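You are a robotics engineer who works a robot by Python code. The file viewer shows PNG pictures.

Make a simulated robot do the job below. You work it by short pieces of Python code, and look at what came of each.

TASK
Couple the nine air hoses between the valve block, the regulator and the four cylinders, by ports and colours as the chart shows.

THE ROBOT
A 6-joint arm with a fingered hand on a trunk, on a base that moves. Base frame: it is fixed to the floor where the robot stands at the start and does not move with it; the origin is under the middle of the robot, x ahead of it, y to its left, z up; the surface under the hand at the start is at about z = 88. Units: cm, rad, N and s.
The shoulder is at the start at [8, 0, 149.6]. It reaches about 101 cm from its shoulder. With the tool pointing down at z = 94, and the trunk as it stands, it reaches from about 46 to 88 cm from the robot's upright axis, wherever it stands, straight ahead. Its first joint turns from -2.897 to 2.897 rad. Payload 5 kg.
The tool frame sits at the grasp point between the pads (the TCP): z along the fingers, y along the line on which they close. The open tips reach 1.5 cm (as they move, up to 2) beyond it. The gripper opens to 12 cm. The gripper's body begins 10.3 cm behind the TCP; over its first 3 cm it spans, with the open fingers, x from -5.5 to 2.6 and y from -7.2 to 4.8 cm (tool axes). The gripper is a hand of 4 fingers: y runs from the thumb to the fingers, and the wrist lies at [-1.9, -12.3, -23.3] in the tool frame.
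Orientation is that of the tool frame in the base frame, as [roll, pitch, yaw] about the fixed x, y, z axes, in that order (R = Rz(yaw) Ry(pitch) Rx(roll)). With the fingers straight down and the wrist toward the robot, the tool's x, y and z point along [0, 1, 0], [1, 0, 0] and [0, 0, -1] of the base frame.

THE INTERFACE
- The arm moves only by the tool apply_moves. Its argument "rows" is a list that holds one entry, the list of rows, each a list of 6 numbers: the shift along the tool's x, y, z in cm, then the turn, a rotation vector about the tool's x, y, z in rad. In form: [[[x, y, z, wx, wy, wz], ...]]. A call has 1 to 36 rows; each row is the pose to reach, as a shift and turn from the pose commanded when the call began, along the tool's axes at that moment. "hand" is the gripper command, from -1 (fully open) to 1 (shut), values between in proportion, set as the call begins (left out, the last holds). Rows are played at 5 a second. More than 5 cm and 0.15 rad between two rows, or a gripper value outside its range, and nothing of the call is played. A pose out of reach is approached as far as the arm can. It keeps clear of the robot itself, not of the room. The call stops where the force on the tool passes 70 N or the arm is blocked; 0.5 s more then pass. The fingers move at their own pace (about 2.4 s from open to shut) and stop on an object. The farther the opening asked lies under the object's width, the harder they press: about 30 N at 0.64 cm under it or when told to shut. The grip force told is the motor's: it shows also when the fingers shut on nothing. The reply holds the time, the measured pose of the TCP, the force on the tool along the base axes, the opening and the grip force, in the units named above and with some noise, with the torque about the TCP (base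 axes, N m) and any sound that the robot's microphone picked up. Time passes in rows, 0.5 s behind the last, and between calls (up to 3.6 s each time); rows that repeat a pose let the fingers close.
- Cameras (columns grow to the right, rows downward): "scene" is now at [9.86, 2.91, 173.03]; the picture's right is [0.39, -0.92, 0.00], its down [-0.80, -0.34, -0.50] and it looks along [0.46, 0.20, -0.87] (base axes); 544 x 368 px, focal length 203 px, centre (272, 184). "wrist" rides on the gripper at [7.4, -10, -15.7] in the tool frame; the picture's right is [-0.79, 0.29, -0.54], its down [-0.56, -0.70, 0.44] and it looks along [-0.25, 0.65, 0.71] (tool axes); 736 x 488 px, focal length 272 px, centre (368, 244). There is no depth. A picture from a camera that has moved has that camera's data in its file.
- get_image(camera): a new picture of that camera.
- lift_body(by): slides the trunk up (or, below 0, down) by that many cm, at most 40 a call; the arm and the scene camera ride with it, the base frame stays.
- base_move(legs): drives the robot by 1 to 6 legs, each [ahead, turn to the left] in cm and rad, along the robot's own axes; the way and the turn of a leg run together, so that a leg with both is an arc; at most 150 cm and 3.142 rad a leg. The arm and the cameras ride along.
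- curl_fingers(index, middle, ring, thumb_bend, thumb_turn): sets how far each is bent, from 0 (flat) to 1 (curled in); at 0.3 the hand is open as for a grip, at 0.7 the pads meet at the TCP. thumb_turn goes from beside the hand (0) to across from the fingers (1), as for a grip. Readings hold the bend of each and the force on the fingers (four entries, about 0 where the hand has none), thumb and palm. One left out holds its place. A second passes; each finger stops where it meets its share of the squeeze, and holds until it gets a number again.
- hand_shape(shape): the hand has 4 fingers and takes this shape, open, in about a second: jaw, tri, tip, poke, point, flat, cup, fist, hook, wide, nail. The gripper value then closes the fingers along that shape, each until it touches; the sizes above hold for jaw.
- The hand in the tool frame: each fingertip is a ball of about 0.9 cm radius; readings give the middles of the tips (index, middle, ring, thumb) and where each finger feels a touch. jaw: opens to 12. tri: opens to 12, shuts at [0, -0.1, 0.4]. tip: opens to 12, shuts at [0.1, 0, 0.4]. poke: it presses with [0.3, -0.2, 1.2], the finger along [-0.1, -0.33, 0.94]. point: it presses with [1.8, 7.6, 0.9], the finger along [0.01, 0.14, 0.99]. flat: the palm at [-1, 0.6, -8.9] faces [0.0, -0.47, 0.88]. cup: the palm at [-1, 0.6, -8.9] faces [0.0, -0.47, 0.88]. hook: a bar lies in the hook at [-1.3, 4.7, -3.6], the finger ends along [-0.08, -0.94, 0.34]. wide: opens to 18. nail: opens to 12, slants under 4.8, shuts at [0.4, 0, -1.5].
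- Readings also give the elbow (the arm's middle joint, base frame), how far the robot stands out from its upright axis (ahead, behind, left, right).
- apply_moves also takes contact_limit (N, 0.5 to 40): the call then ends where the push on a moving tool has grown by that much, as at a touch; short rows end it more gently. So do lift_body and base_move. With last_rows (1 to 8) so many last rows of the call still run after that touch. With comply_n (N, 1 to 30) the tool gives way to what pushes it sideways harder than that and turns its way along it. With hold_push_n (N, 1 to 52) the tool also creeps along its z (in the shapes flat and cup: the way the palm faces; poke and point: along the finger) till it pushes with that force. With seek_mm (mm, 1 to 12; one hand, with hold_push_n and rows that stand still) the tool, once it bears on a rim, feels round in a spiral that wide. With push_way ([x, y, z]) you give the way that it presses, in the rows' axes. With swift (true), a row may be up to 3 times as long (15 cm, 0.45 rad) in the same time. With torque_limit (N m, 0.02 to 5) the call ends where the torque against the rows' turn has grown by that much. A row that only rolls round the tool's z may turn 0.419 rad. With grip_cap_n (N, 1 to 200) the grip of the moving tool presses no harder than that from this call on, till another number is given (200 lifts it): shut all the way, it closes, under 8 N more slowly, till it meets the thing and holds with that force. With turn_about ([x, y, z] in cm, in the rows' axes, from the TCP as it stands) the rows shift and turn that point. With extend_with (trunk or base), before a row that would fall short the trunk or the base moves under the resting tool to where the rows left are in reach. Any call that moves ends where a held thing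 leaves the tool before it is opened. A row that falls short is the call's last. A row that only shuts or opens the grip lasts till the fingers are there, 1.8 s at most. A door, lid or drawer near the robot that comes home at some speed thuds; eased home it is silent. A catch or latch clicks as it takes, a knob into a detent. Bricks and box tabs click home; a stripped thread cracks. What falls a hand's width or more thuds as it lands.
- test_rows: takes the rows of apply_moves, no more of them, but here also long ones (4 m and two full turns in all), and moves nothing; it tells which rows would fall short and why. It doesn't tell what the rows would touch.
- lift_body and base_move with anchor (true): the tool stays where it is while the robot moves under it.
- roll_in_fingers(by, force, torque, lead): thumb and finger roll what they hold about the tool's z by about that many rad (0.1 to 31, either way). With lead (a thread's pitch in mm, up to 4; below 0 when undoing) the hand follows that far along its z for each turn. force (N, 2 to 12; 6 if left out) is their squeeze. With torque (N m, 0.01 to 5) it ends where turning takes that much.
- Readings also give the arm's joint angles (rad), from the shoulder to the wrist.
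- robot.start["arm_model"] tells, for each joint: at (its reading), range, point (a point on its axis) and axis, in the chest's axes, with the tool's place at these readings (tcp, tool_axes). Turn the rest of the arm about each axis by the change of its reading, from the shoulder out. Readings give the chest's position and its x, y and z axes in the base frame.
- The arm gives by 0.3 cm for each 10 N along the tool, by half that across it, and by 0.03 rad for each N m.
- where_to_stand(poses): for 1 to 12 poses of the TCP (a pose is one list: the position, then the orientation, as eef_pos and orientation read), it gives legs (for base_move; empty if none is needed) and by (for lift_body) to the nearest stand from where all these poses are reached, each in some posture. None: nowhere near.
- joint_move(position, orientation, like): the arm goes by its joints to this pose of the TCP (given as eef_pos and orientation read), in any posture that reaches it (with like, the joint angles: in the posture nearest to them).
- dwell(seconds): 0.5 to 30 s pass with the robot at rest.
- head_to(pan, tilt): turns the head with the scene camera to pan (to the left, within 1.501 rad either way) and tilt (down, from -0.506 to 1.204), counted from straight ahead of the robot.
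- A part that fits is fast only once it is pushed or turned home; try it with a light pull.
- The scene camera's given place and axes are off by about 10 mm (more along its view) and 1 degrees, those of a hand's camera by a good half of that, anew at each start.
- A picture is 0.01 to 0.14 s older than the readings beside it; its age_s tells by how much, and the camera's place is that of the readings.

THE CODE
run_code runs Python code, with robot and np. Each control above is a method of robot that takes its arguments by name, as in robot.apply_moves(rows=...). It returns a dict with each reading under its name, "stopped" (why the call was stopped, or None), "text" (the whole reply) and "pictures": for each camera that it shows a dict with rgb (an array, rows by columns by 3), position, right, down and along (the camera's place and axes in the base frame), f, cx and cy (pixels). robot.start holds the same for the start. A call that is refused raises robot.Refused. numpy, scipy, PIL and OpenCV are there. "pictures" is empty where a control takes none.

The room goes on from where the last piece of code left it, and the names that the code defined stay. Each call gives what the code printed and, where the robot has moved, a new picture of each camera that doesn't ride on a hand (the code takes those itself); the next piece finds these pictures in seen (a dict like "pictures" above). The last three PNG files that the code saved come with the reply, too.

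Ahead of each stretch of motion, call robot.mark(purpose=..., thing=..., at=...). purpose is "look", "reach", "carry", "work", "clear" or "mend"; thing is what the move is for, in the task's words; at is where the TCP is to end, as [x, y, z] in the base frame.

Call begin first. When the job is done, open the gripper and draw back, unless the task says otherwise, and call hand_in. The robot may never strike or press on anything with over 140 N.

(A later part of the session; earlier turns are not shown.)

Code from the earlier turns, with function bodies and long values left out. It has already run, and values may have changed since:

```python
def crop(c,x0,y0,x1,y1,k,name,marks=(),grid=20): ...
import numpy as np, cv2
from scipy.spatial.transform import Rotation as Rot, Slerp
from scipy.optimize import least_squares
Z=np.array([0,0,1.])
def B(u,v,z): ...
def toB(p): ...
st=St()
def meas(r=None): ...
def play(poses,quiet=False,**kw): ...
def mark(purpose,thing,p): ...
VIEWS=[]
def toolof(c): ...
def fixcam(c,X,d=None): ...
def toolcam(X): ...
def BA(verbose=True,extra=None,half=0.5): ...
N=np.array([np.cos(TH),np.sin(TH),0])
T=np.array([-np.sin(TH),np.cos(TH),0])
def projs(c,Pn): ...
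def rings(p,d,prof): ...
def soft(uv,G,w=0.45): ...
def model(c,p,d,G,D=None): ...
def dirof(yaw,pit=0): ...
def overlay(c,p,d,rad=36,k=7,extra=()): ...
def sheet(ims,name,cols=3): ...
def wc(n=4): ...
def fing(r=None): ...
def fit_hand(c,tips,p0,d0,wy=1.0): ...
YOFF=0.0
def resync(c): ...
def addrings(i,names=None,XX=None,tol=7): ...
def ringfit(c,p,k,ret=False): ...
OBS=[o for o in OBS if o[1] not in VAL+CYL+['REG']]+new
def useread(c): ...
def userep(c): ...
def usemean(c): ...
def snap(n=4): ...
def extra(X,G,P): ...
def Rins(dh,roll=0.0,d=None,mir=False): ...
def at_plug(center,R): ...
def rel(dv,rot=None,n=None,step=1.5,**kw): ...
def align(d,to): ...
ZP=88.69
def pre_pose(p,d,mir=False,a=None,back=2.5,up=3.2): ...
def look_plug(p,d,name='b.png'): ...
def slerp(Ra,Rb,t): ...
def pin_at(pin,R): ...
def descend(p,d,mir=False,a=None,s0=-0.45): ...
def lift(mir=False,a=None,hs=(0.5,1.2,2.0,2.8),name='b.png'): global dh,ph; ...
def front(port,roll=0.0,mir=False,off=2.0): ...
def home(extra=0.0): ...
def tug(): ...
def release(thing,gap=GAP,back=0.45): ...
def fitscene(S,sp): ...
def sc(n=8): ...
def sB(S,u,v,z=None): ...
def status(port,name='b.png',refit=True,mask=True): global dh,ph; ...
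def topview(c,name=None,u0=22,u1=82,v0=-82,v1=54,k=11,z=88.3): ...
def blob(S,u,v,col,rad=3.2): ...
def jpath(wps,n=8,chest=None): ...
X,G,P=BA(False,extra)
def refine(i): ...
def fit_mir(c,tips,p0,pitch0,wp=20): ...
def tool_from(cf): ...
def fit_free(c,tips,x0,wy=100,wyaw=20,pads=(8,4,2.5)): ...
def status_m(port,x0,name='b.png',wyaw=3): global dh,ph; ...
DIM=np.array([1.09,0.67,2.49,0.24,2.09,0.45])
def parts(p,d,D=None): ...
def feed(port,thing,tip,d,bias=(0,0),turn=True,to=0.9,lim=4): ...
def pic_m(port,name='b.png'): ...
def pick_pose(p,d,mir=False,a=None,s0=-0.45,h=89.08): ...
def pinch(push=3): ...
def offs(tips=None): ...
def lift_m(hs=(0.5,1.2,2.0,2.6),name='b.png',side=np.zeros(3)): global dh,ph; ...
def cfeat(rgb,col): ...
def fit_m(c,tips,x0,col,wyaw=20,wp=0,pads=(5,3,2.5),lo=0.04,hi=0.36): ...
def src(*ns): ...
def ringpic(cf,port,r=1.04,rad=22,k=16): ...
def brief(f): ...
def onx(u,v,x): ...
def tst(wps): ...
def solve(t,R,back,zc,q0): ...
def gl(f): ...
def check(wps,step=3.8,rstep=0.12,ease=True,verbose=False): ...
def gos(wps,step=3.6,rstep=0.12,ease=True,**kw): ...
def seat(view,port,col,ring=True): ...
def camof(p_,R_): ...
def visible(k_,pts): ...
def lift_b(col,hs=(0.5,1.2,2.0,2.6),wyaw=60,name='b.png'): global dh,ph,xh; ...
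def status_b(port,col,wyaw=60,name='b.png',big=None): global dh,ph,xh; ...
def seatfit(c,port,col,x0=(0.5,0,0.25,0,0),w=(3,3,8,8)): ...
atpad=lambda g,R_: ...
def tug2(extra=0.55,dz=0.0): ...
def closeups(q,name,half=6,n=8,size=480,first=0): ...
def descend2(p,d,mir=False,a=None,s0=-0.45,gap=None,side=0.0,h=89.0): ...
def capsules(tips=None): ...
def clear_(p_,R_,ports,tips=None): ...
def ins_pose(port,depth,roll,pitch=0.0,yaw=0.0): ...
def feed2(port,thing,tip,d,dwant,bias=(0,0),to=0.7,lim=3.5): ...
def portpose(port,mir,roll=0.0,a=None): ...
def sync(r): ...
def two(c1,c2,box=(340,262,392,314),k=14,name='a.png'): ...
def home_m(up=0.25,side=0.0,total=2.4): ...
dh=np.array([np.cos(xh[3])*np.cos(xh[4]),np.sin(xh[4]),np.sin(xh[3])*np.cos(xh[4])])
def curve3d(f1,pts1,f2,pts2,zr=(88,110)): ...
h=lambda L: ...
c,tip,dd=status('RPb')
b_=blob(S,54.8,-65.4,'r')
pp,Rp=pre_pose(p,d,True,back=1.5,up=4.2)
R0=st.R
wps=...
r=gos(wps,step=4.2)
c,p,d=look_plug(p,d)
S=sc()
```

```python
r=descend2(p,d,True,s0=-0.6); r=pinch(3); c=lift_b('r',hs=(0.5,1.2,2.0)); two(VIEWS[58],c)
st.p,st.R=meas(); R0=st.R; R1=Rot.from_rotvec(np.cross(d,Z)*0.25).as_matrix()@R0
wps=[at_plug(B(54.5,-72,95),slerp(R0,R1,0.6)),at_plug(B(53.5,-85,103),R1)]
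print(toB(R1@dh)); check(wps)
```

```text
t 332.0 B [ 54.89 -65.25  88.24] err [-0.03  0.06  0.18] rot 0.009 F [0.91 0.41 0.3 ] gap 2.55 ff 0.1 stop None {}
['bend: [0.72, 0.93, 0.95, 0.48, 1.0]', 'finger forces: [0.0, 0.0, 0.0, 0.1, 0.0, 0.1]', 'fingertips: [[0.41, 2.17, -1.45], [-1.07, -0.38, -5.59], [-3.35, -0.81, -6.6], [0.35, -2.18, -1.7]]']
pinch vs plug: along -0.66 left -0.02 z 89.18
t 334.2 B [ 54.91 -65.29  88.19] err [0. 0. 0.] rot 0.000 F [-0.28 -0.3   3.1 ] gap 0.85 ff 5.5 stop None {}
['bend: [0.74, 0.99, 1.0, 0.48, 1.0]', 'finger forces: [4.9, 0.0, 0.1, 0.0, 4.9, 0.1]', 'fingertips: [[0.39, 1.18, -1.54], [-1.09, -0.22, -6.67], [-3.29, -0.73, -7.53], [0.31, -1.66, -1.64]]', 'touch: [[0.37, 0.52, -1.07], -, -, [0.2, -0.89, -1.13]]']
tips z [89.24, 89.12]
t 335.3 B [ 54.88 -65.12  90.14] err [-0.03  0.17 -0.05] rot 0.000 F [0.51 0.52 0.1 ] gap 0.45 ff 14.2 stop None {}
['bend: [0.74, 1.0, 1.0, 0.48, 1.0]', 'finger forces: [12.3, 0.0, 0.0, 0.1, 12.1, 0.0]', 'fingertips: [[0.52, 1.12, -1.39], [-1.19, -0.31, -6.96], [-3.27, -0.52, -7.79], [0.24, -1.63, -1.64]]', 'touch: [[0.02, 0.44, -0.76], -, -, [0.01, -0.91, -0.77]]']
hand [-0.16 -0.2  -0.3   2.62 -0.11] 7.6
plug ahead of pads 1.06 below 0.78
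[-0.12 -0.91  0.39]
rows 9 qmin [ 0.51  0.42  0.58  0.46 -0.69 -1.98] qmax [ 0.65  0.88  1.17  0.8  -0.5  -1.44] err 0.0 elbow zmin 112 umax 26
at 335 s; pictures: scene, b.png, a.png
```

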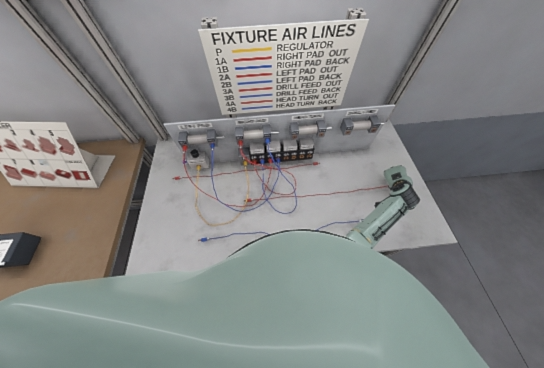

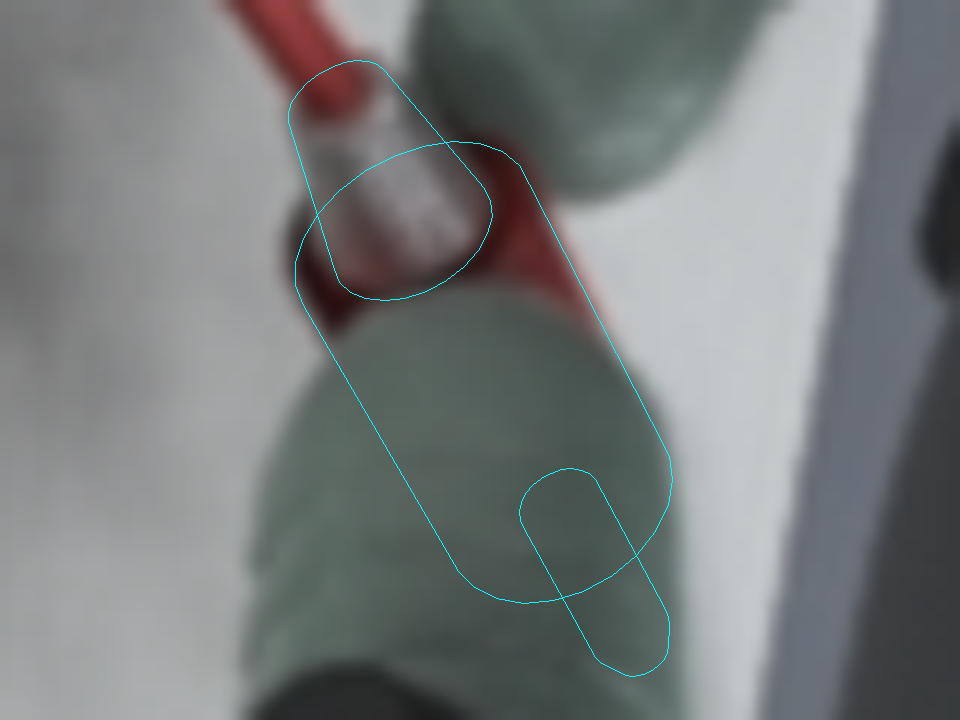

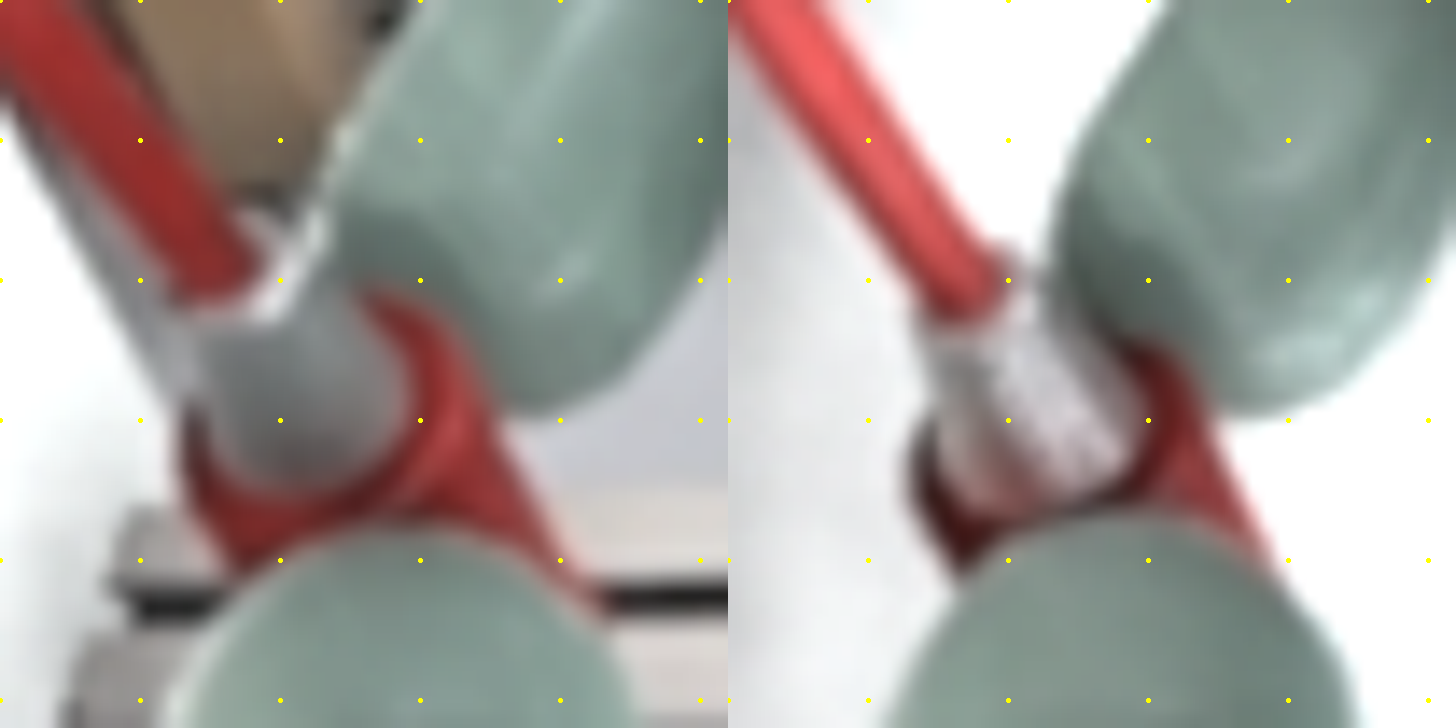

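```python
R1=Rot.from_rotvec(np.cross(d,Z)*0.17).as_matrix()@R0
wps=[at_plug(B(54.5,-72,95),slerp(R0,R1,0.6)),at_plug(B(53,-85,103),R1)]
mark('carry','red hose, drawn out from under the loops',wps[-1][0])
r=gos(wps,step=2.2); fing(); S=sc(); topview(S,'a.png'); c=snap(); two(VIEWS[-2],c,name='b.png')
```

```text
rows 13 qmin [ 0.51  0.42  0.54  0.45 -0.7  -1.91] qmax [ 0.66  0.92  1.18  0.76 -0.56 -1.43] err 0.0 elbow zmin 112 umax 26
t 338.2 B [ 53.27 -85.23 102.39] err [ 0.03 -0.12 -0.31] rot 0.013 F [ 0.11 -0.63  0.4 ] gap 0.45 ff 14.2 stop None {}
['bend: [0.74, 1.0, 1.0, 0.48, 1.0]', 'finger forces: [12.0, 0.1, 0.1, 0.0, 11.8, 0.1]', 'fingertips: [[0.52, 1.12, -1.39], [-1.19, -0.31, -6.96], [-3.27, -0.52, -7.79], [0.24, -1.63, -1.64]]', 'touch: [[0.1, 0.34, -0.75], -, -, [-0.07, -0.93, -0.82]]']
at 338 s; pictures: scene, a.png, b.png
```

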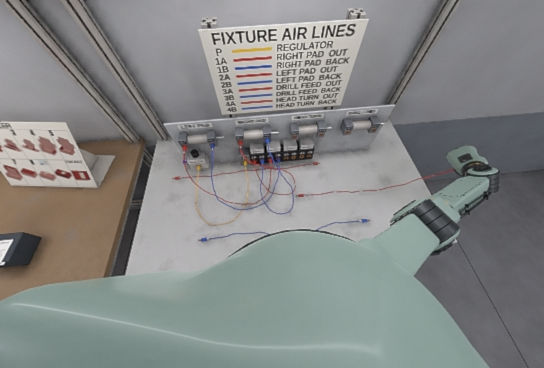

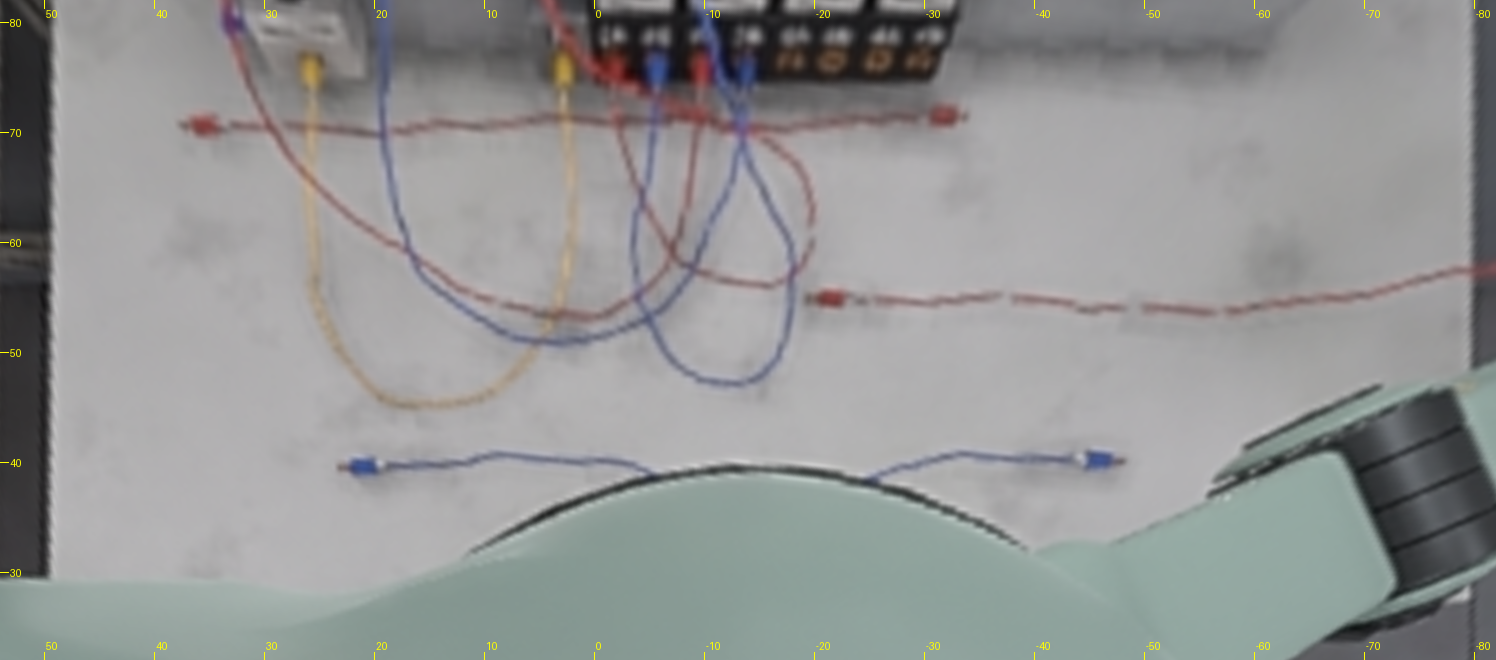

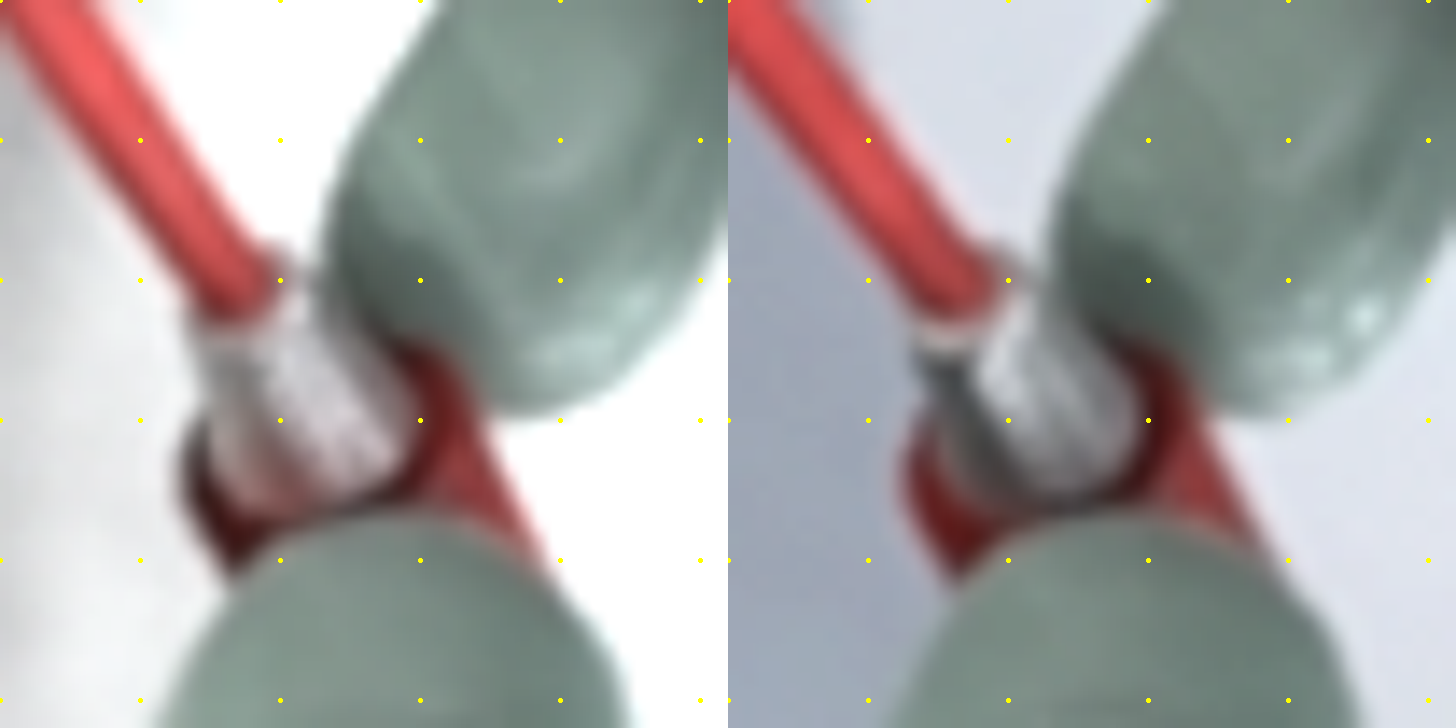

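```python
st.p,st.R=meas(); R0=st.R
p_,d_,xh,co,k_=fit_m(c,st.r['fingertips'],np.array([0.0,-0.22,-0.5,2.62,-0.04]),'r',wyaw=100); print(xh,co); ph,dh=p_,d_
pf,Rf=front('DFo',roll=0.03,mir=True,off=2.2)
wps=[at_plug(B(51.5,-83,111),R0),at_plug(B(52,-68,113),slerp(R0,Rf,0.35)),at_plug(B(58,-49,110.5),slerp(R0,Rf,0.8)),(pf-3.5*N+0.5*Z,Rf),(pf,Rf)]
print(check(wps+[(pf+4.5*N,Rf)],verbose=True))
```

```text
[-0.05 -0.2  -0.37  2.58 -0.04] 6.082587025199517
rows 20 qmin [ 0.27  0.65  0.57  0.54 -2.   -2.44] qmax [ 0.7   1.01  1.46  0.95 -0.6  -1.63] err 0.0 elbow zmin 117 umax 38
[[ 0.66  0.93  0.57  0.72 -0.6  -1.87]
 [ 0.67  0.88  0.74  0.63 -0.7  -1.75]
 [ 0.67  0.84  0.94  0.54 -0.83 -1.63]
 [ 0.68  0.81  1.04  0.58 -0.96 -1.68]
 [ 0.7   0.78  1.13  0.65 -1.09 -1.74]
 [ 0.7   0.74  1.23  0.7  -1.23 -1.79]
 [ 0.7   0.71  1.32  0.74 -1.36 -1.82]
 [ 0.7   0.69  1.39  0.79 -1.48 -1.86]
 [ 0.69  0.67  1.42  0.83 -1.58 -1.9 ]
 [ 0.67  0.66  1.45  0.87 -1.67 -1.94]
 [ 0.64  0.66  1.46  0.9  -1.76 -1.97]
 [ 0.61  0.65  1.45  0.92 -1.83 -2.01]
 [ 0.57  0.66  1.44  0.94 -1.89 -2.05]
 [ 0.52  0.67  1.4   0.95 -1.94 -2.09]
 [ 0.47  0.68  1.35  0.95 -1.98 -2.14]
 [ 0.41  0.71  1.27  0.94 -2.   -2.2 ]
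 [ 0.35  0.79  1.08  0.91 -1.99 -2.3 ]
 [ 0.31  0.88  0.9   0.88 -1.9  -2.36]
 [ 0.28  0.96  0.74  0.86 -1.83 -2.4 ]
 [ 0.27  1.01  0.64  0.85 -1.78 -2.44]]
True
at 338 s; pictures: scene
```

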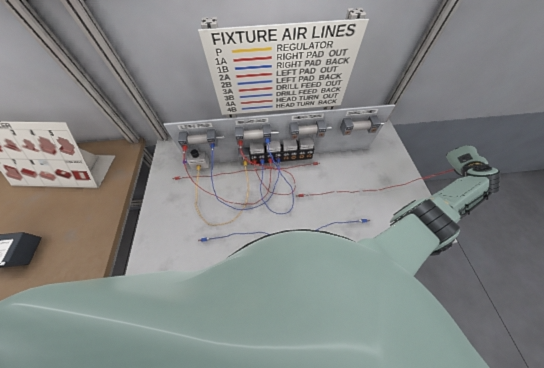

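```python
wps=[at_plug(B(51.5,-83,111),R0),at_plug(B(53,-68,112),slerp(R0,Rf,0.3)),at_plug(B(60,-49,109),slerp(R0,Rf,0.72)),at_plug(B(65,-43,107.8),slerp(R0,Rf,0.93)),(pf,Rf)]
mark('carry','red hose to DRILL FEED OUT',pf)
r=gos(wps,step=3.4); fing()
c,tip,dd=status_b('DFo','r',big='a.png'); offs(); S=sc(); topview(S,'c.png')
```

```text
rows 20 qmin [ 0.31  0.6   0.56  0.55 -1.93 -2.35] qmax [ 0.69  0.93  1.5   0.92 -0.59 -1.64] err 0.0 elbow zmin 115 umax 35
t 342.7 B [ 68.43 -42.24 106.93] err [ 0.13 -0.11 -0.02] rot 0.005 F [ 0.53  0.97 -0.5 ] gap 0.44 ff 13.7 stop None {}
['bend: [0.74, 1.0, 1.0, 0.48, 1.0]', 'finger forces: [11.4, 0.0, 0.0, 0.1, 11.6, 0.1]', 'fingertips: [[0.52, 1.12, -1.39], [-1.19, -0.31, -6.96], [-3.27, -0.52, -7.79], [0.25, -1.55, -1.55]]', 'touch: [[0.08, 0.37, -0.86], -, -, [0.02, -0.9, -0.8]]']
[('3B', [-0.29, -0.83]), ('4A', [-0.23, -1.03])]
dpose [ 0.05 -0.03  0.01] [-0.0018, 0.0005, -0.0002]
hand [-0.14 -0.16 -0.22  2.64 -0.08] 5.5 tip-port [-1.76 -0.12  0.1 ] dir [ 1.   -0.04  0.06]
plug ahead of pads 1.06 below 0.84
at 343 s; pictures: scene, b.png, a.png, c.png
```

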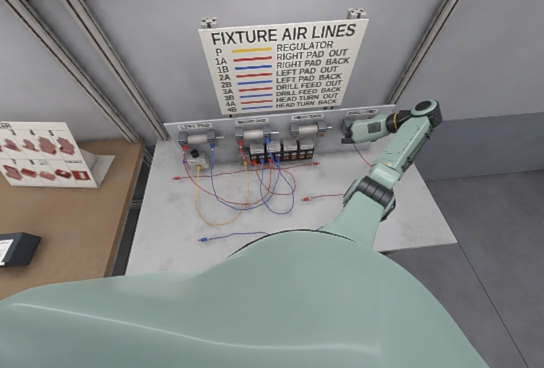

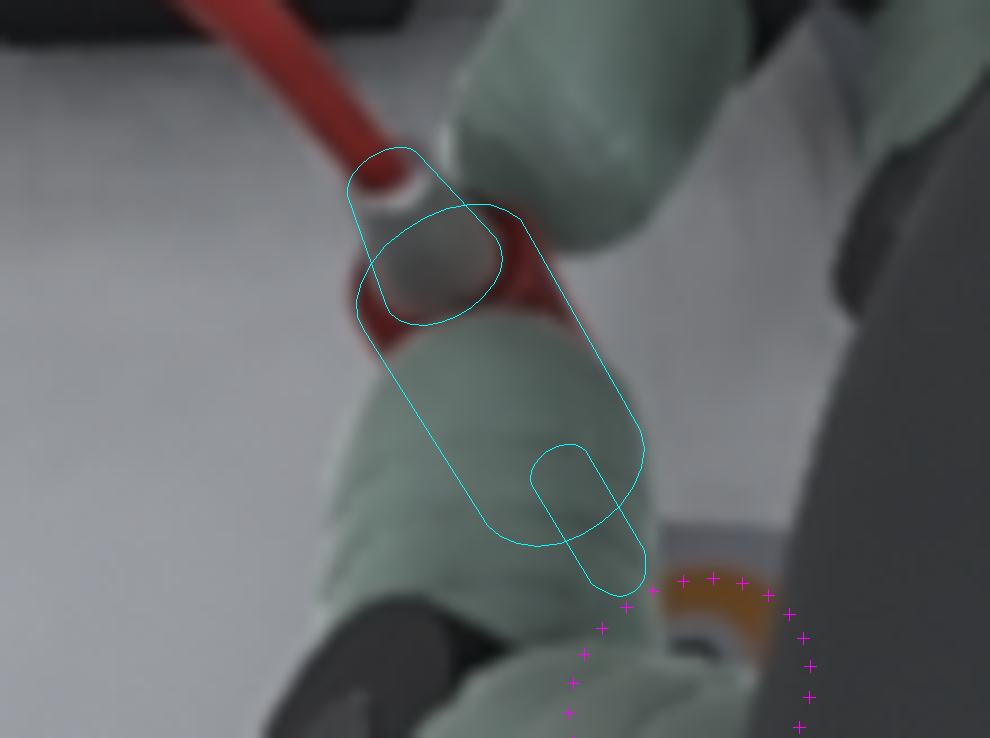

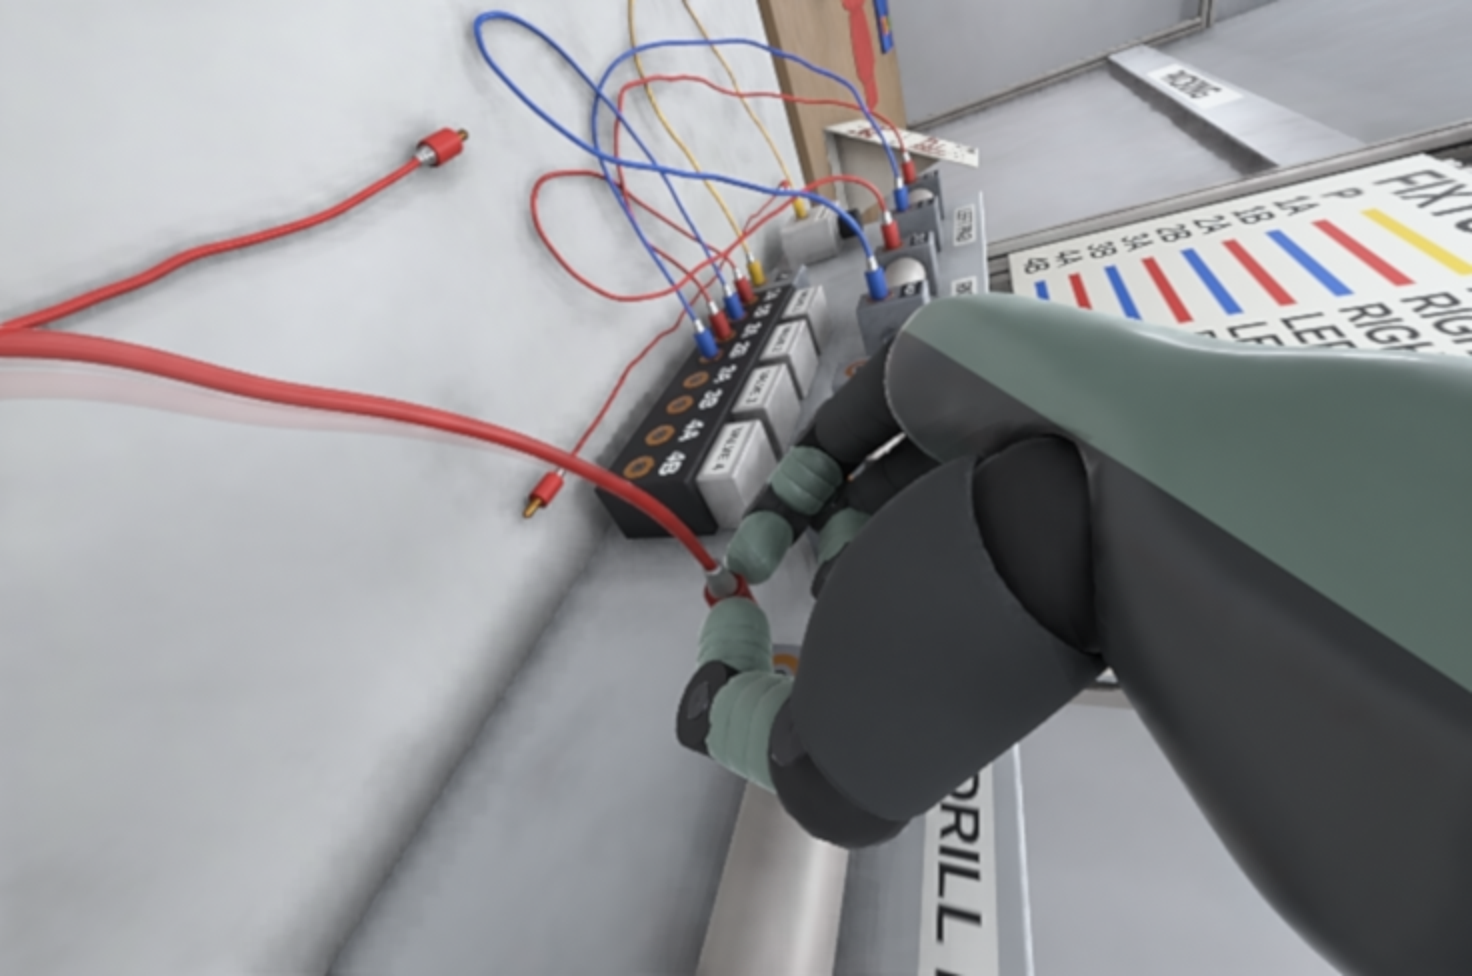

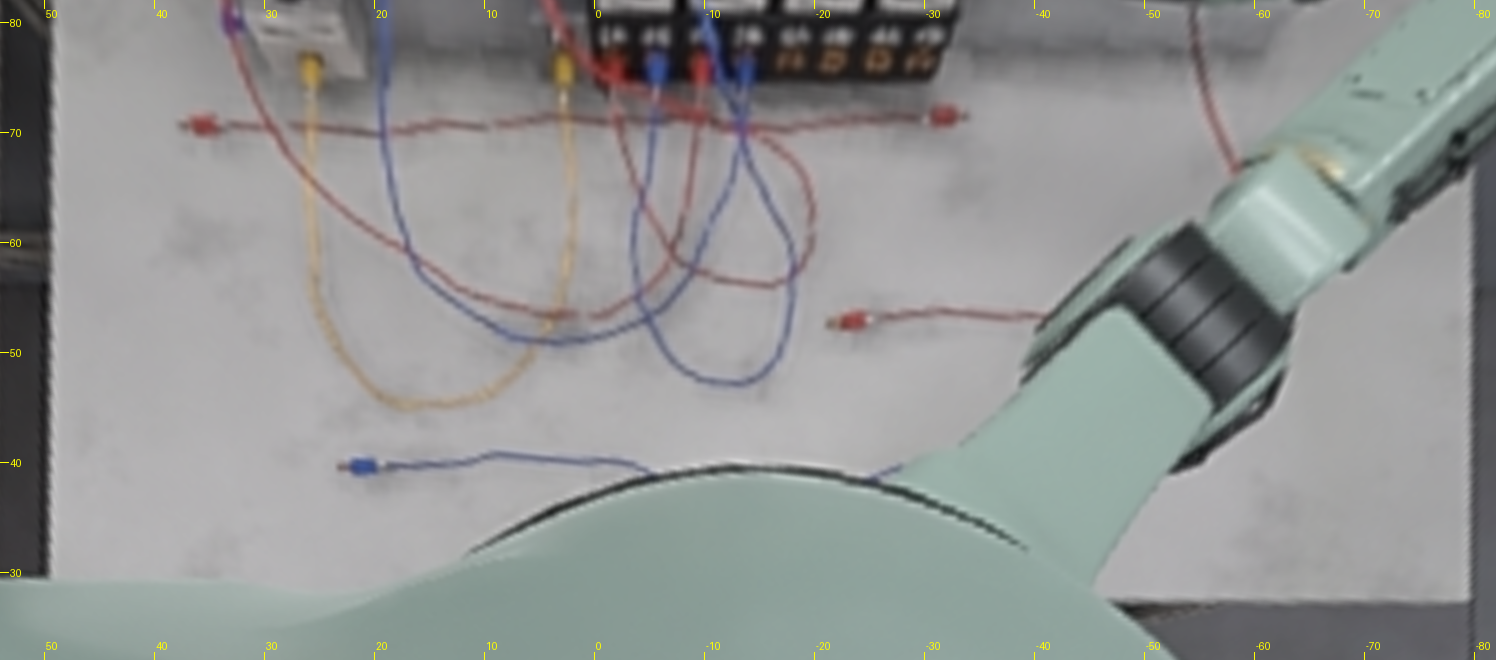

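```python
Xo,Po=X.copy(),dict(P)
X2,G2,P2=BA(False)
print('X',(X2-Xo).round(4).tolist())
for q_ in P2: print(q_,toB(P2[q_]).round(2),toB(P2[q_]-Po[q_]).round(2),len([1 for o in OBS if o[1]==q_]))
print([(i,toB(toolof(v)[0]).round(1).tolist()) for i,v in enumerate(VIEWS) if i>=57 and toB(toolof(v)[0])[2]>104 and toB(toolof(v)[0])[0]>68])
```

```text
X [0.0136, -0.0282, -0.0236, -0.001, -0.0002, 0.0007, 0.0001]
1A [72.92 -1.83 93.54] [-0.05 -0.01  0.05] 3
1B [72.9  -5.43 93.54] [-0.05 -0.01  0.05] 16
2A [72.89 -9.33 93.54] [-0.06  0.    0.05] 3
2B [ 72.88 -12.93  93.54] [-0.06  0.01  0.05] 3
3A [ 72.86 -16.84  93.54] [-0.06  0.02  0.05] 10
3B [ 72.85 -20.43  93.54] [-0.07  0.02  0.05] 8
4A [ 72.83 -24.34  93.54] [-0.08  0.03  0.05] 6
4B [ 72.82 -27.93  93.54] [-0.08  0.03  0.05] 2
DFb [ 72.72 -53.47 107.34] [-0.1   0.11  0.05] 1
DFo [ 72.76 -42.3  107.33] [-0.09  0.05  0.05] 2
HTb [ 72.81 -30.99 107.33] [-0.07  0.03  0.05] 2
HTo [ 72.85 -19.78 107.33] [-0.06  0.01  0.05] 7
LPb [ 72.98  13.99 107.33] [-0.01 -0.02  0.05] 3
LPo [ 73.02  25.18 107.33] [ 0.01 -0.03  0.05] 2
P [72.94  2.61 93.52] [-0.02 -0.02  0.03] 8
REG [73.03 24.09 93.51] [0.02 0.   0.01] 18
RPb [ 72.89  -8.49 107.33] [-0.04 -0.01  0.05] 7
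RPo [ 72.93   2.7  107.33] [-0.03 -0.02  0.04] 4
r1j [70.71 33.45 88.78] [-0.   -0.02  0.05] 2
r1t [70.62 37.59 88.88] [-0.   -0.02  0.05] 2
r3j [61.54 -2.21 88.93] [-0.04  0.01  0.1 ] 2
r3t [61.64  2.21 88.79] [-0.03  0.    0.06] 2
r4j [55.05  0.04 88.91] [-0.02  0.01  0.09] 3
r4t [55.15  4.39 88.84] [-0.02  0.    0.08] 3
[(57, [68.7, 25.3, 107.3]), (58, [68.7, 25.3, 107.3]), (59, [71.8, 25.5, 106.7]), (60, [73.1, 25.7, 107.2]), (61, [72.5, 25.6, 107.2]), (62, [72.6, 25.7, 106.9]), (76, [68.7, 14.8, 106.9]), (77, [72.6, 14.3, 107.1]), (78, [71.7, 14.3, 105.7]), (79, [73.4, 14.5, 106.1]), (80, [73.1, 14.4, 106.1]), (81, [73.2, 14.4, 106.2]), (99, [68.7, 3.1, 107.1]), (100, [71.2, 2.9, 106.7]), (101, [72.8, 3.0, 107.2]), (102, [72.6, 3.0, 107.0]), (105, [68.8, -7.8, 107.0]), (106, [71.6, -8.2, 106.6]), (115, [68.6, -8.6, 105.9]), (116, [70.9, -8.8, 106.3]), (117, [71.9, -8.5, 106.1]), (118, [71.9, -8.4, 106.2]), (122, [68.5, -42.1, 107.0])]
at 343 s; pictures: none, as the robot has not moved
```

```python
X=X2; P.update(P2)
def fit_m2(c,tips,x0,col,wyaw=60,A=None,pads=(4,3,2.5),wy=150):
    k_=dict(toolcam(X)); k_['rgb']=c['rgb']; tips=np.array(tips); y0=(tips[0,1]+tips[-1,1])/2+YOFF; a=c['rgb'].astype(float)
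    L=a[...,0]-a[...,1] if col=='r' else a[...,2]-a[...,0]
    th=projs(k_,[tips[-1],tips[-1]+[0.1,-3,-1.1]]); ys,xs=np.mgrid[:488,:736]; v=th[1]-th[0]; s=np.clip(((xs-th[0,0])*v[0]+(ys-th[0,1])*v[1])/(v@v),0,1)
    near=np.hypot(xs-th[0,0]-s*v[0],ys-th[0,1]-s*v[1])<19
    occ=cv2.dilate((near&(a[...,1]>a[...,0]+2)&(a[...,1]>=a[...,2]-1)).astype(np.uint8),np.ones((4,4),np.uint8))>0
    # local amplitude: the largest colour value close by
    amp=np.maximum(cv2.GaussianBlur(cv2.dilate(L.astype(np.float32),np.ones((5,5),np.uint8)),(0,0),1.0),25); base=0 if col=='r' else 4
    F=np.clip((L-base)/(0.9*(amp-base)),0,1)
    def pd(x): return x[:3],np.array([np.cos(x[3])*np.cos(x[4]),np.sin(x[4]),np.sin(x[3])*np.cos(x[4])])
    x=np.array(x0,float)
    for pad in pads:
        p,d=pd(x); uv=projs(k_,np.concatenate([parts(p,d)[0],parts(p,d)[2]])); x0_,y0_=np.floor(uv.min(0)-pad).astype(int); x1,y1=np.ceil(uv.max(0)+pad).astype(int)
        G=np.c_[xs[y0_:y1,x0_:x1].ravel(),ys[y0_:y1,x0_:x1].ravel()]; m=(soft(uv,G.astype(float),1.0)>1/(1+np.exp(pad)))&~occ[G[:,1],G[:,0]]
        if col=='r': m&=~((a[G[:,1],G[:,0],1]-a[G[:,1],G[:,0],2])>12)
        G=G[m]; t=F[G[:,1],G[:,0]]; G=G.astype(float)
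        def res(y):
            p,d=pd(y); b,s_,f=model(k_,p,d,G); h_=soft(projs(k_,rings(p,d,[(-DIM[4]-0.8,.18),(-DIM[4],.18)])),G)
            return np.r_[1-(1-b)*(1-h_)-t,(y[1]-y0)*wy,(y[4]-x0[4])*wyaw]
        sol=least_squares(res,x,x_scale=0.05,loss='soft_l1',f_scale=0.3); x=sol.x
    return (*pd(x),x,sol.cost,k_)
cases=[(58,'LPo','r',[[0.5,1.14,-1.36],[0.2,-1.72,-1.65]],[0.1,-0.24,-0.65,2.62,-0.04]),(59,'LPo','r',[[0.47,1.02,-1.5],[0.2,-1.72,-1.65]],[0.28,-0.3,-0.71,2.77,-0.04]),
(76,'LPb','b',[[0.61,1.08,-1.4],[0.28,-1.71,-1.69]],[0.65,-0.27,-1.07,2.56,-0.04]),(77,'LPb','b',[[0.49,1.02,-1.38],[0.41,-1.36,-1.68]],[1.36,-0.12,-0.56,2.84,-0.04]),
(99,'RPo','r',[[0.42,1.09,-1.44],[0.28,-1.56,-1.69]],[0,-0.2,-0.5,2.57,-0.04]),(100,'RPo','r',[[0.42,1.09,-1.44],[0.23,-1.64,-1.57]],[0.02,-0.22,-0.59,2.67,-0.04]),
(105,'RPb','b',[[0.43,1.08,-1.42],[0.28,-1.58,-1.61]],[0.09,-0.2,-0.63,2.58,-0.04]),(122,'DFo','r',[[0.52,1.12,-1.39],[0.25,-1.55,-1.55]],[-0.05,-0.2,-0.37,2.6,-0.04])]
ims=[]
for i,port,col,tips_,x0 in cases:
    tp,tR=toolof(VIEWS[i])
    for wy_ in (60,5):
        p_,d_,x_,co,k_=fit_m2(VIEWS[i],tips_,x0,col,wyaw=wy_); print(i,port,wy_,x_,round(co,1),'tip',toB(tp+tR@(p_+d_*DIM[2])-P[port]),'dir',toB(tR@d_))
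        if wy_==60: ims.append(overlay(k_,p_,d_,rad=30,k=8))
sheet(ims,'a.png',cols=3)
```

```text
58 LPo 60 [ 0.11 -0.24 -0.73  2.64 -0.04] 6.2 tip [-2.34 -0.19  0.73] dir [ 1.   -0.01  0.1 ]
58 LPo 5 [ 0.17 -0.24 -0.77  2.61  0.  ] 5.9 tip [-2.4  -0.09  0.66] dir [1.   0.03 0.07]
59 LPo 60 [ 0.31 -0.3  -0.77  2.78 -0.03] 6.5 tip [ 0.6  -0.1   0.27] dir [ 0.99 -0.02  0.17]
59 LPo 5 [ 0.36 -0.3  -0.8   2.75  0.  ] 6.2 tip [ 0.55 -0.01  0.18] dir [0.99 0.02 0.14]
76 LPb 60 [ 0.66 -0.27 -1.12  2.56 -0.02] 8.2 tip [-2.91  0.48  0.1 ] dir [1.   0.02 0.02]
76 LPb 5 [ 0.72 -0.27 -1.17  2.53  0.02] 7.6 tip [-2.99  0.58  0.04] dir [ 1.    0.06 -0.  ]
77 LPb 60 [ 1.42 -0.12 -0.57  2.78 -0.01] 9.4 tip [ 0.53  0.14 -0.02] dir [ 0.97 -0.    0.23]
77 LPb 5 [ 1.47 -0.12 -0.6   2.74  0.03] 8.6 tip [ 0.49  0.25 -0.13] dir [0.98 0.05 0.19]
99 RPo 60 [ 0.03 -0.19 -0.58  2.57 -0.03] 3.7 tip [-2.08  0.17  0.15] dir [ 1.    0.01 -0.03]
99 RPo 5 [ 0.08 -0.19 -0.63  2.54  0.  ] 3.4 tip [-2.16  0.27  0.09] dir [ 1.    0.06 -0.05]
100 RPo 60 [ 0.09 -0.23 -0.71  2.67 -0.04] 4.0 tip [ 0.34 -0.06  0.17] dir [ 1.  -0.   0.1]
100 RPo 5 [ 0.08 -0.23 -0.7   2.67 -0.04] 4.0 tip [ 0.35 -0.07  0.18] dir [ 0.99 -0.01  0.1 ]
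105 RPb 60 [ 0.14 -0.2  -0.73  2.58 -0.02] 5.1 tip [-2.07  0.44  0.24] dir [1.   0.03 0.03]
105 RPb 5 [ 0.21 -0.2  -0.78  2.54  0.03] 4.5 tip [-2.16  0.56  0.16] dir [ 1.    0.08 -0.  ]
122 DFo 60 [-0.03 -0.16 -0.34  2.61 -0.04] 4.3 tip [-1.9  -0.02  0.01] dir [1.   0.   0.03]
122 DFo 5 [-0.05 -0.17 -0.33  2.62 -0.05] 4.3 tip [-1.88 -0.05  0.03] dir [ 1.   -0.01  0.04]
at 343 s; pictures: a.png
```

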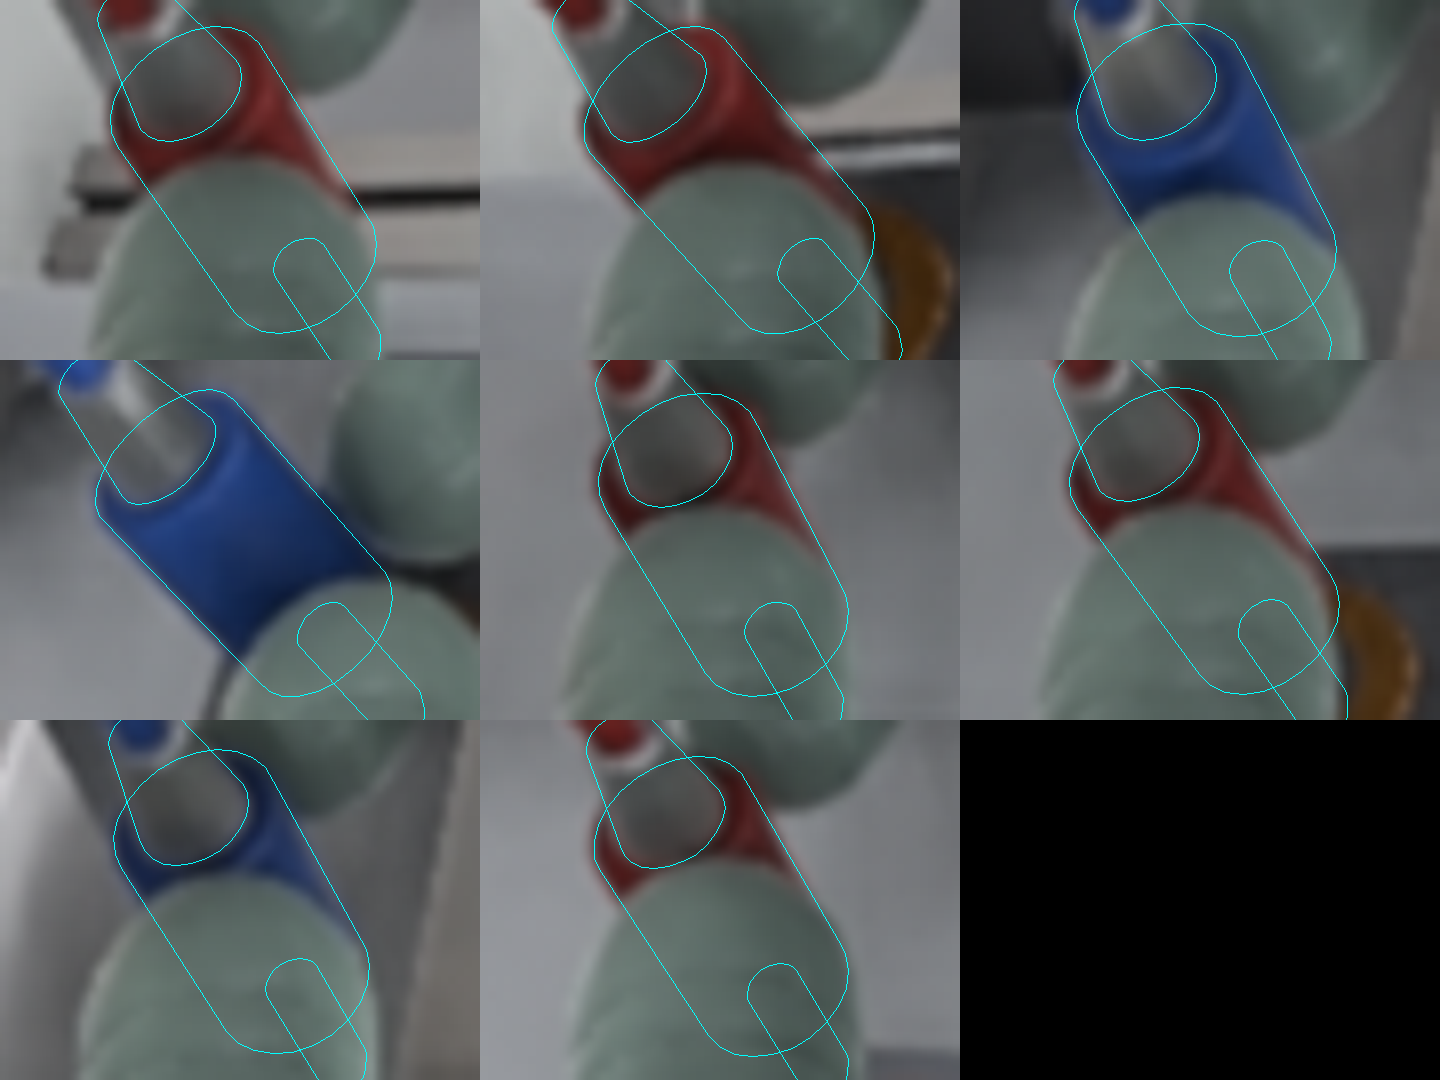

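```python
def look_m(port,col,name='b.png',rings_=True):
    global ph,dh,xh
    c=snap(10); i=len(VIEWS)-1; o=addrings(i) if rings_ else []; cf=refine(i) if o else fixcam(c,X); tp,tR=tool_from(cf)
    x0=xh.copy(); x0[4]=-0.03
    ph,dh,xh,co,k_=fit_m2(c,st.r['fingertips'],x0,col,wyaw=30); tip=tp+tR@(ph+dh*DIM[2])
    print(o,'hand',xh,round(co,1),'tip-port',toB(tip-P[port]),'dir',toB(tR@dh),'tool',toB(tp))
    overlay(cf,tp+tR@ph,tR@dh,rad=55,k=9,extra=list(rings(P[port],N,[(0,1.04)]))).save(name)
    return c,tip,tR@dh
def near(port,thing,tip,d,bias=(0,0),at=-0.5):
    """relative move of the commanded pose: turn about the tip, shift the tip to `at` before the mouth"""
    e=toB(tip-P[port]); R=align(d,N)@st.R; tl=ph+dh*DIM[2]
    t0=st.p+st.R@tl; t1=t0+(bias[0]-e[1])*T+(bias[1]-e[2])*Z+(at-e[0])*N; p1=t1-R@tl
    mark('work',thing,p1+(1.4-at)*N)
    mid=(t0+(t1-t0)*0.55+0.45*((bias[0]-e[1])*T+(bias[1]-e[2])*Z))-R@tl
    return play([(mid,R),(p1,R)])
def enter(port,tip,bias=(0,0),to=0.55,lim=3):
    e=toB(tip-P[port]); base=st.p+(bias[0]-e[1])*T+(bias[1]-e[2])*Z-e[0]*N; R=st.R; m0=meas()[0]-st.p
    r=play([(base+s*N,R) for s in [s for s in (-0.3,-0.1,0.1,0.3,0.45,0.6,0.75) if e[0]<s<=to+0.06]],contact_limit=lim)
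    st.base=base+m0; depth=(meas()[0]-st.base)@N; print('depth %.2f'%depth); return depth
c,tip,dd=look_m('DFo','r'); r=near('DFo','red hose into DRILL FEED OUT',tip,dd,bias=(0.03,0.12))
c,tip,dd=look_m('DFo','r')
```

```text
dpose [ 0.02 -0.01  0.01] [-0.0007, 0.0007, 0.0]
[('3B', [-0.37, -0.31]), ('4A', [-0.31, -0.41])] hand [-0.02 -0.17 -0.35  2.6  -0.03] 4.3 tip-port [-1.88 -0.02  0.02] dir [1.   0.01 0.02] tool [ 68.56 -42.16 107.  ]
t 343.9 B [ 69.8  -42.17 107.14] err [ 0.13 -0.11  0.04] rot 0.009 F [-0.37  1.   -0.1 ] gap 0.44 ff 14.6 stop None {}
dpose [-0.03  0.02 -0.03] [0.0012, -0.0008, -0.0]
[('3A', [0.28, 0.63]), ('3B', [0.49, 0.53]), ('4A', [0.49, 0.52]), ('4B', [0.4, 0.53]), ('HTo', [0.56, 0.52])] hand [-0.01 -0.16 -0.34  2.6  -0.04] 5.0 tip-port [-0.58  0.05  0.13] dir [ 1.   -0.    0.01] tool [ 69.85 -42.06 107.16]
at 344 s; pictures: scene, b.png
```

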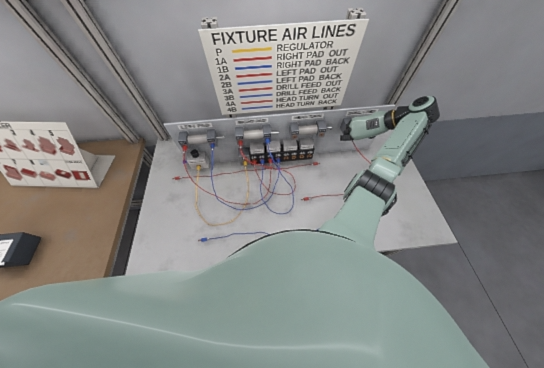

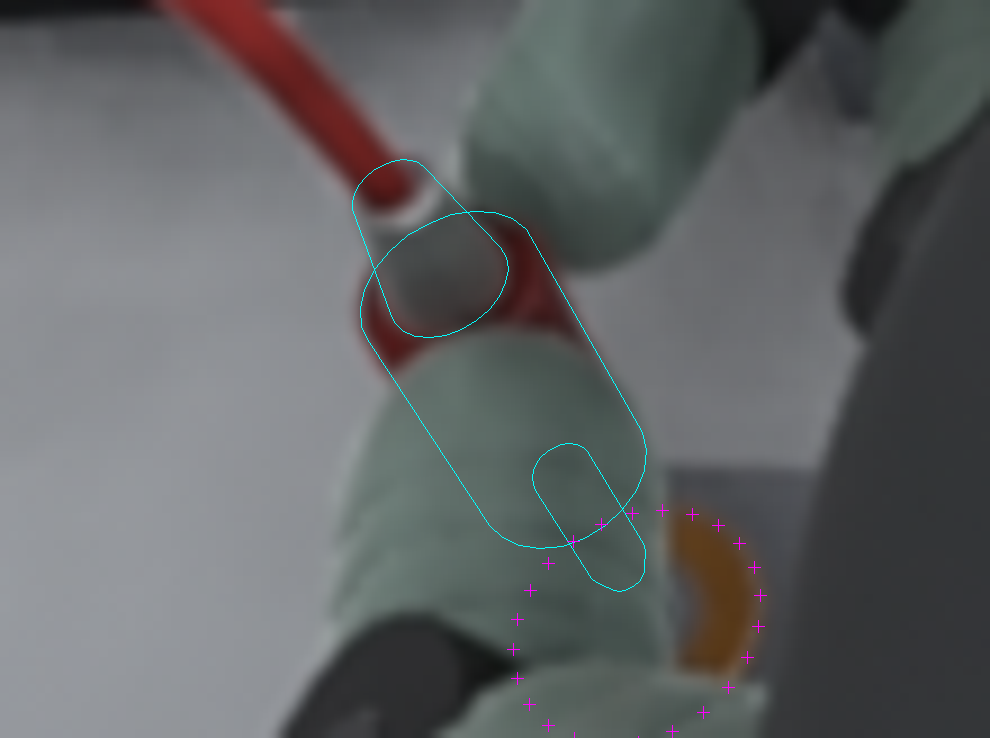

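```python
dep=enter('DFo',tip,bias=(0.03,0.13),to=0.55); fing(); c,tip,dd=look_m('DFo','r'); offs()
```

```text
t 345.6 B [ 70.99 -42.26 107.09] err [ 0.14 -0.17 -0.01] rot 0.009 F [-2.51  0.    0.  ] gap 0.47 ff 14.0 stop None {}
depth 0.61
['bend: [0.75, 1.0, 1.0, 0.48, 1.0]', 'finger forces: [11.4, 0.1, 0.0, 0.0, 12.0, 0.0]', 'fingertips: [[0.48, 1.04, -1.44], [-1.19, -0.31, -6.96], [-3.27, -0.52, -7.79], [0.25, -1.55, -1.55]]', 'touch: [[0.16, 0.35, -0.64], -, -, [0.1, -0.92, -0.73]]']
dpose [-0.02  0.02  0.03] [0.0013, 0.0007, 0.0007]
[('3B', [-0.44, 0.72]), ('4A', [-0.38, 0.67]), ('4B', [-0.39, 0.61]), ('HTo', [-0.57, 0.6])] hand [ 0.14 -0.2  -0.29  2.63 -0.03] 5.4 tip-port [0.55 0.02 0.05] dir [1.   0.   0.03] tool [ 71.09 -42.07 107.14]
plug ahead of pads 0.78 below 0.94
at 346 s; pictures: scene, b.png
```

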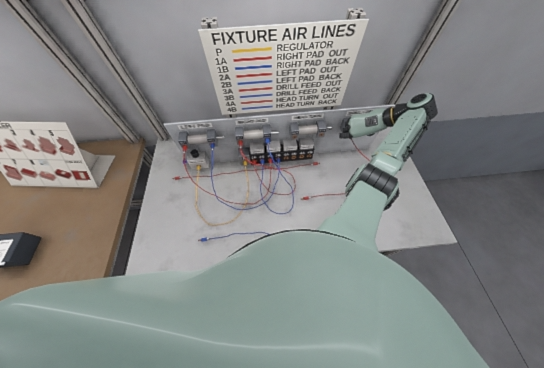

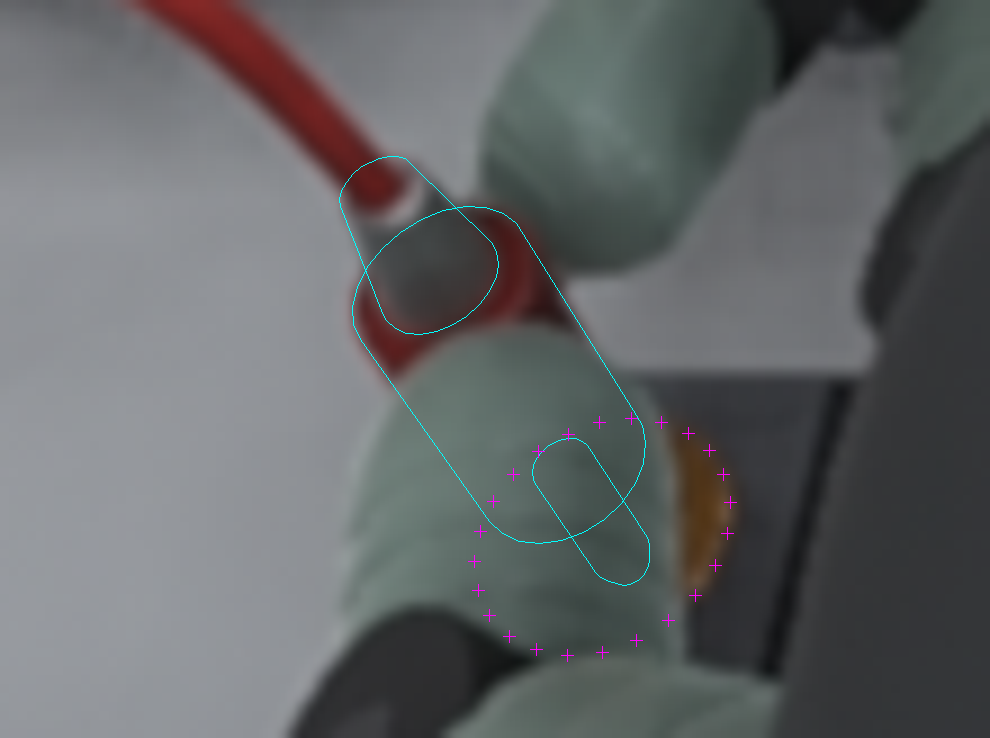

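```python
r=home_m(0.03,0.0,total=2.35)
if 'snap' in str(r.get('heard')):
    r=tug2(extra=0.4); fing()
c=snap(6); cf=fixcam(c,X); overlay(cf,P['DFo']-1.15*N,N,rad=55,k=9,extra=list(rings(P['DFo'],N,[(0,1.04)]))).save('b.png')
```

```text
t 347.9 B [ 72.18 -42.14 107.42] err [-0.55  0.11  0.3 ] rot 0.003 F [-14.65   1.96   4.  ] gap 0.33 ff 29.7 stop None {}
['bend: [0.75, 1.0, 1.0, 0.48, 1.0]', 'finger forces: [28.8, 0.0, 0.0, 0.0, 26.5, 0.1]', 'fingertips: [[0.65, 0.99, -1.4], [-1.19, -0.31, -6.96], [-3.27, -0.52, -7.79], [0.56, -1.53, -1.62]]', 'touch: [[0.87, 0.41, -0.53], -, -, [0.8, -0.87, -0.58]]']
depth 1.80
at 349 s; pictures: scene, b.png
```

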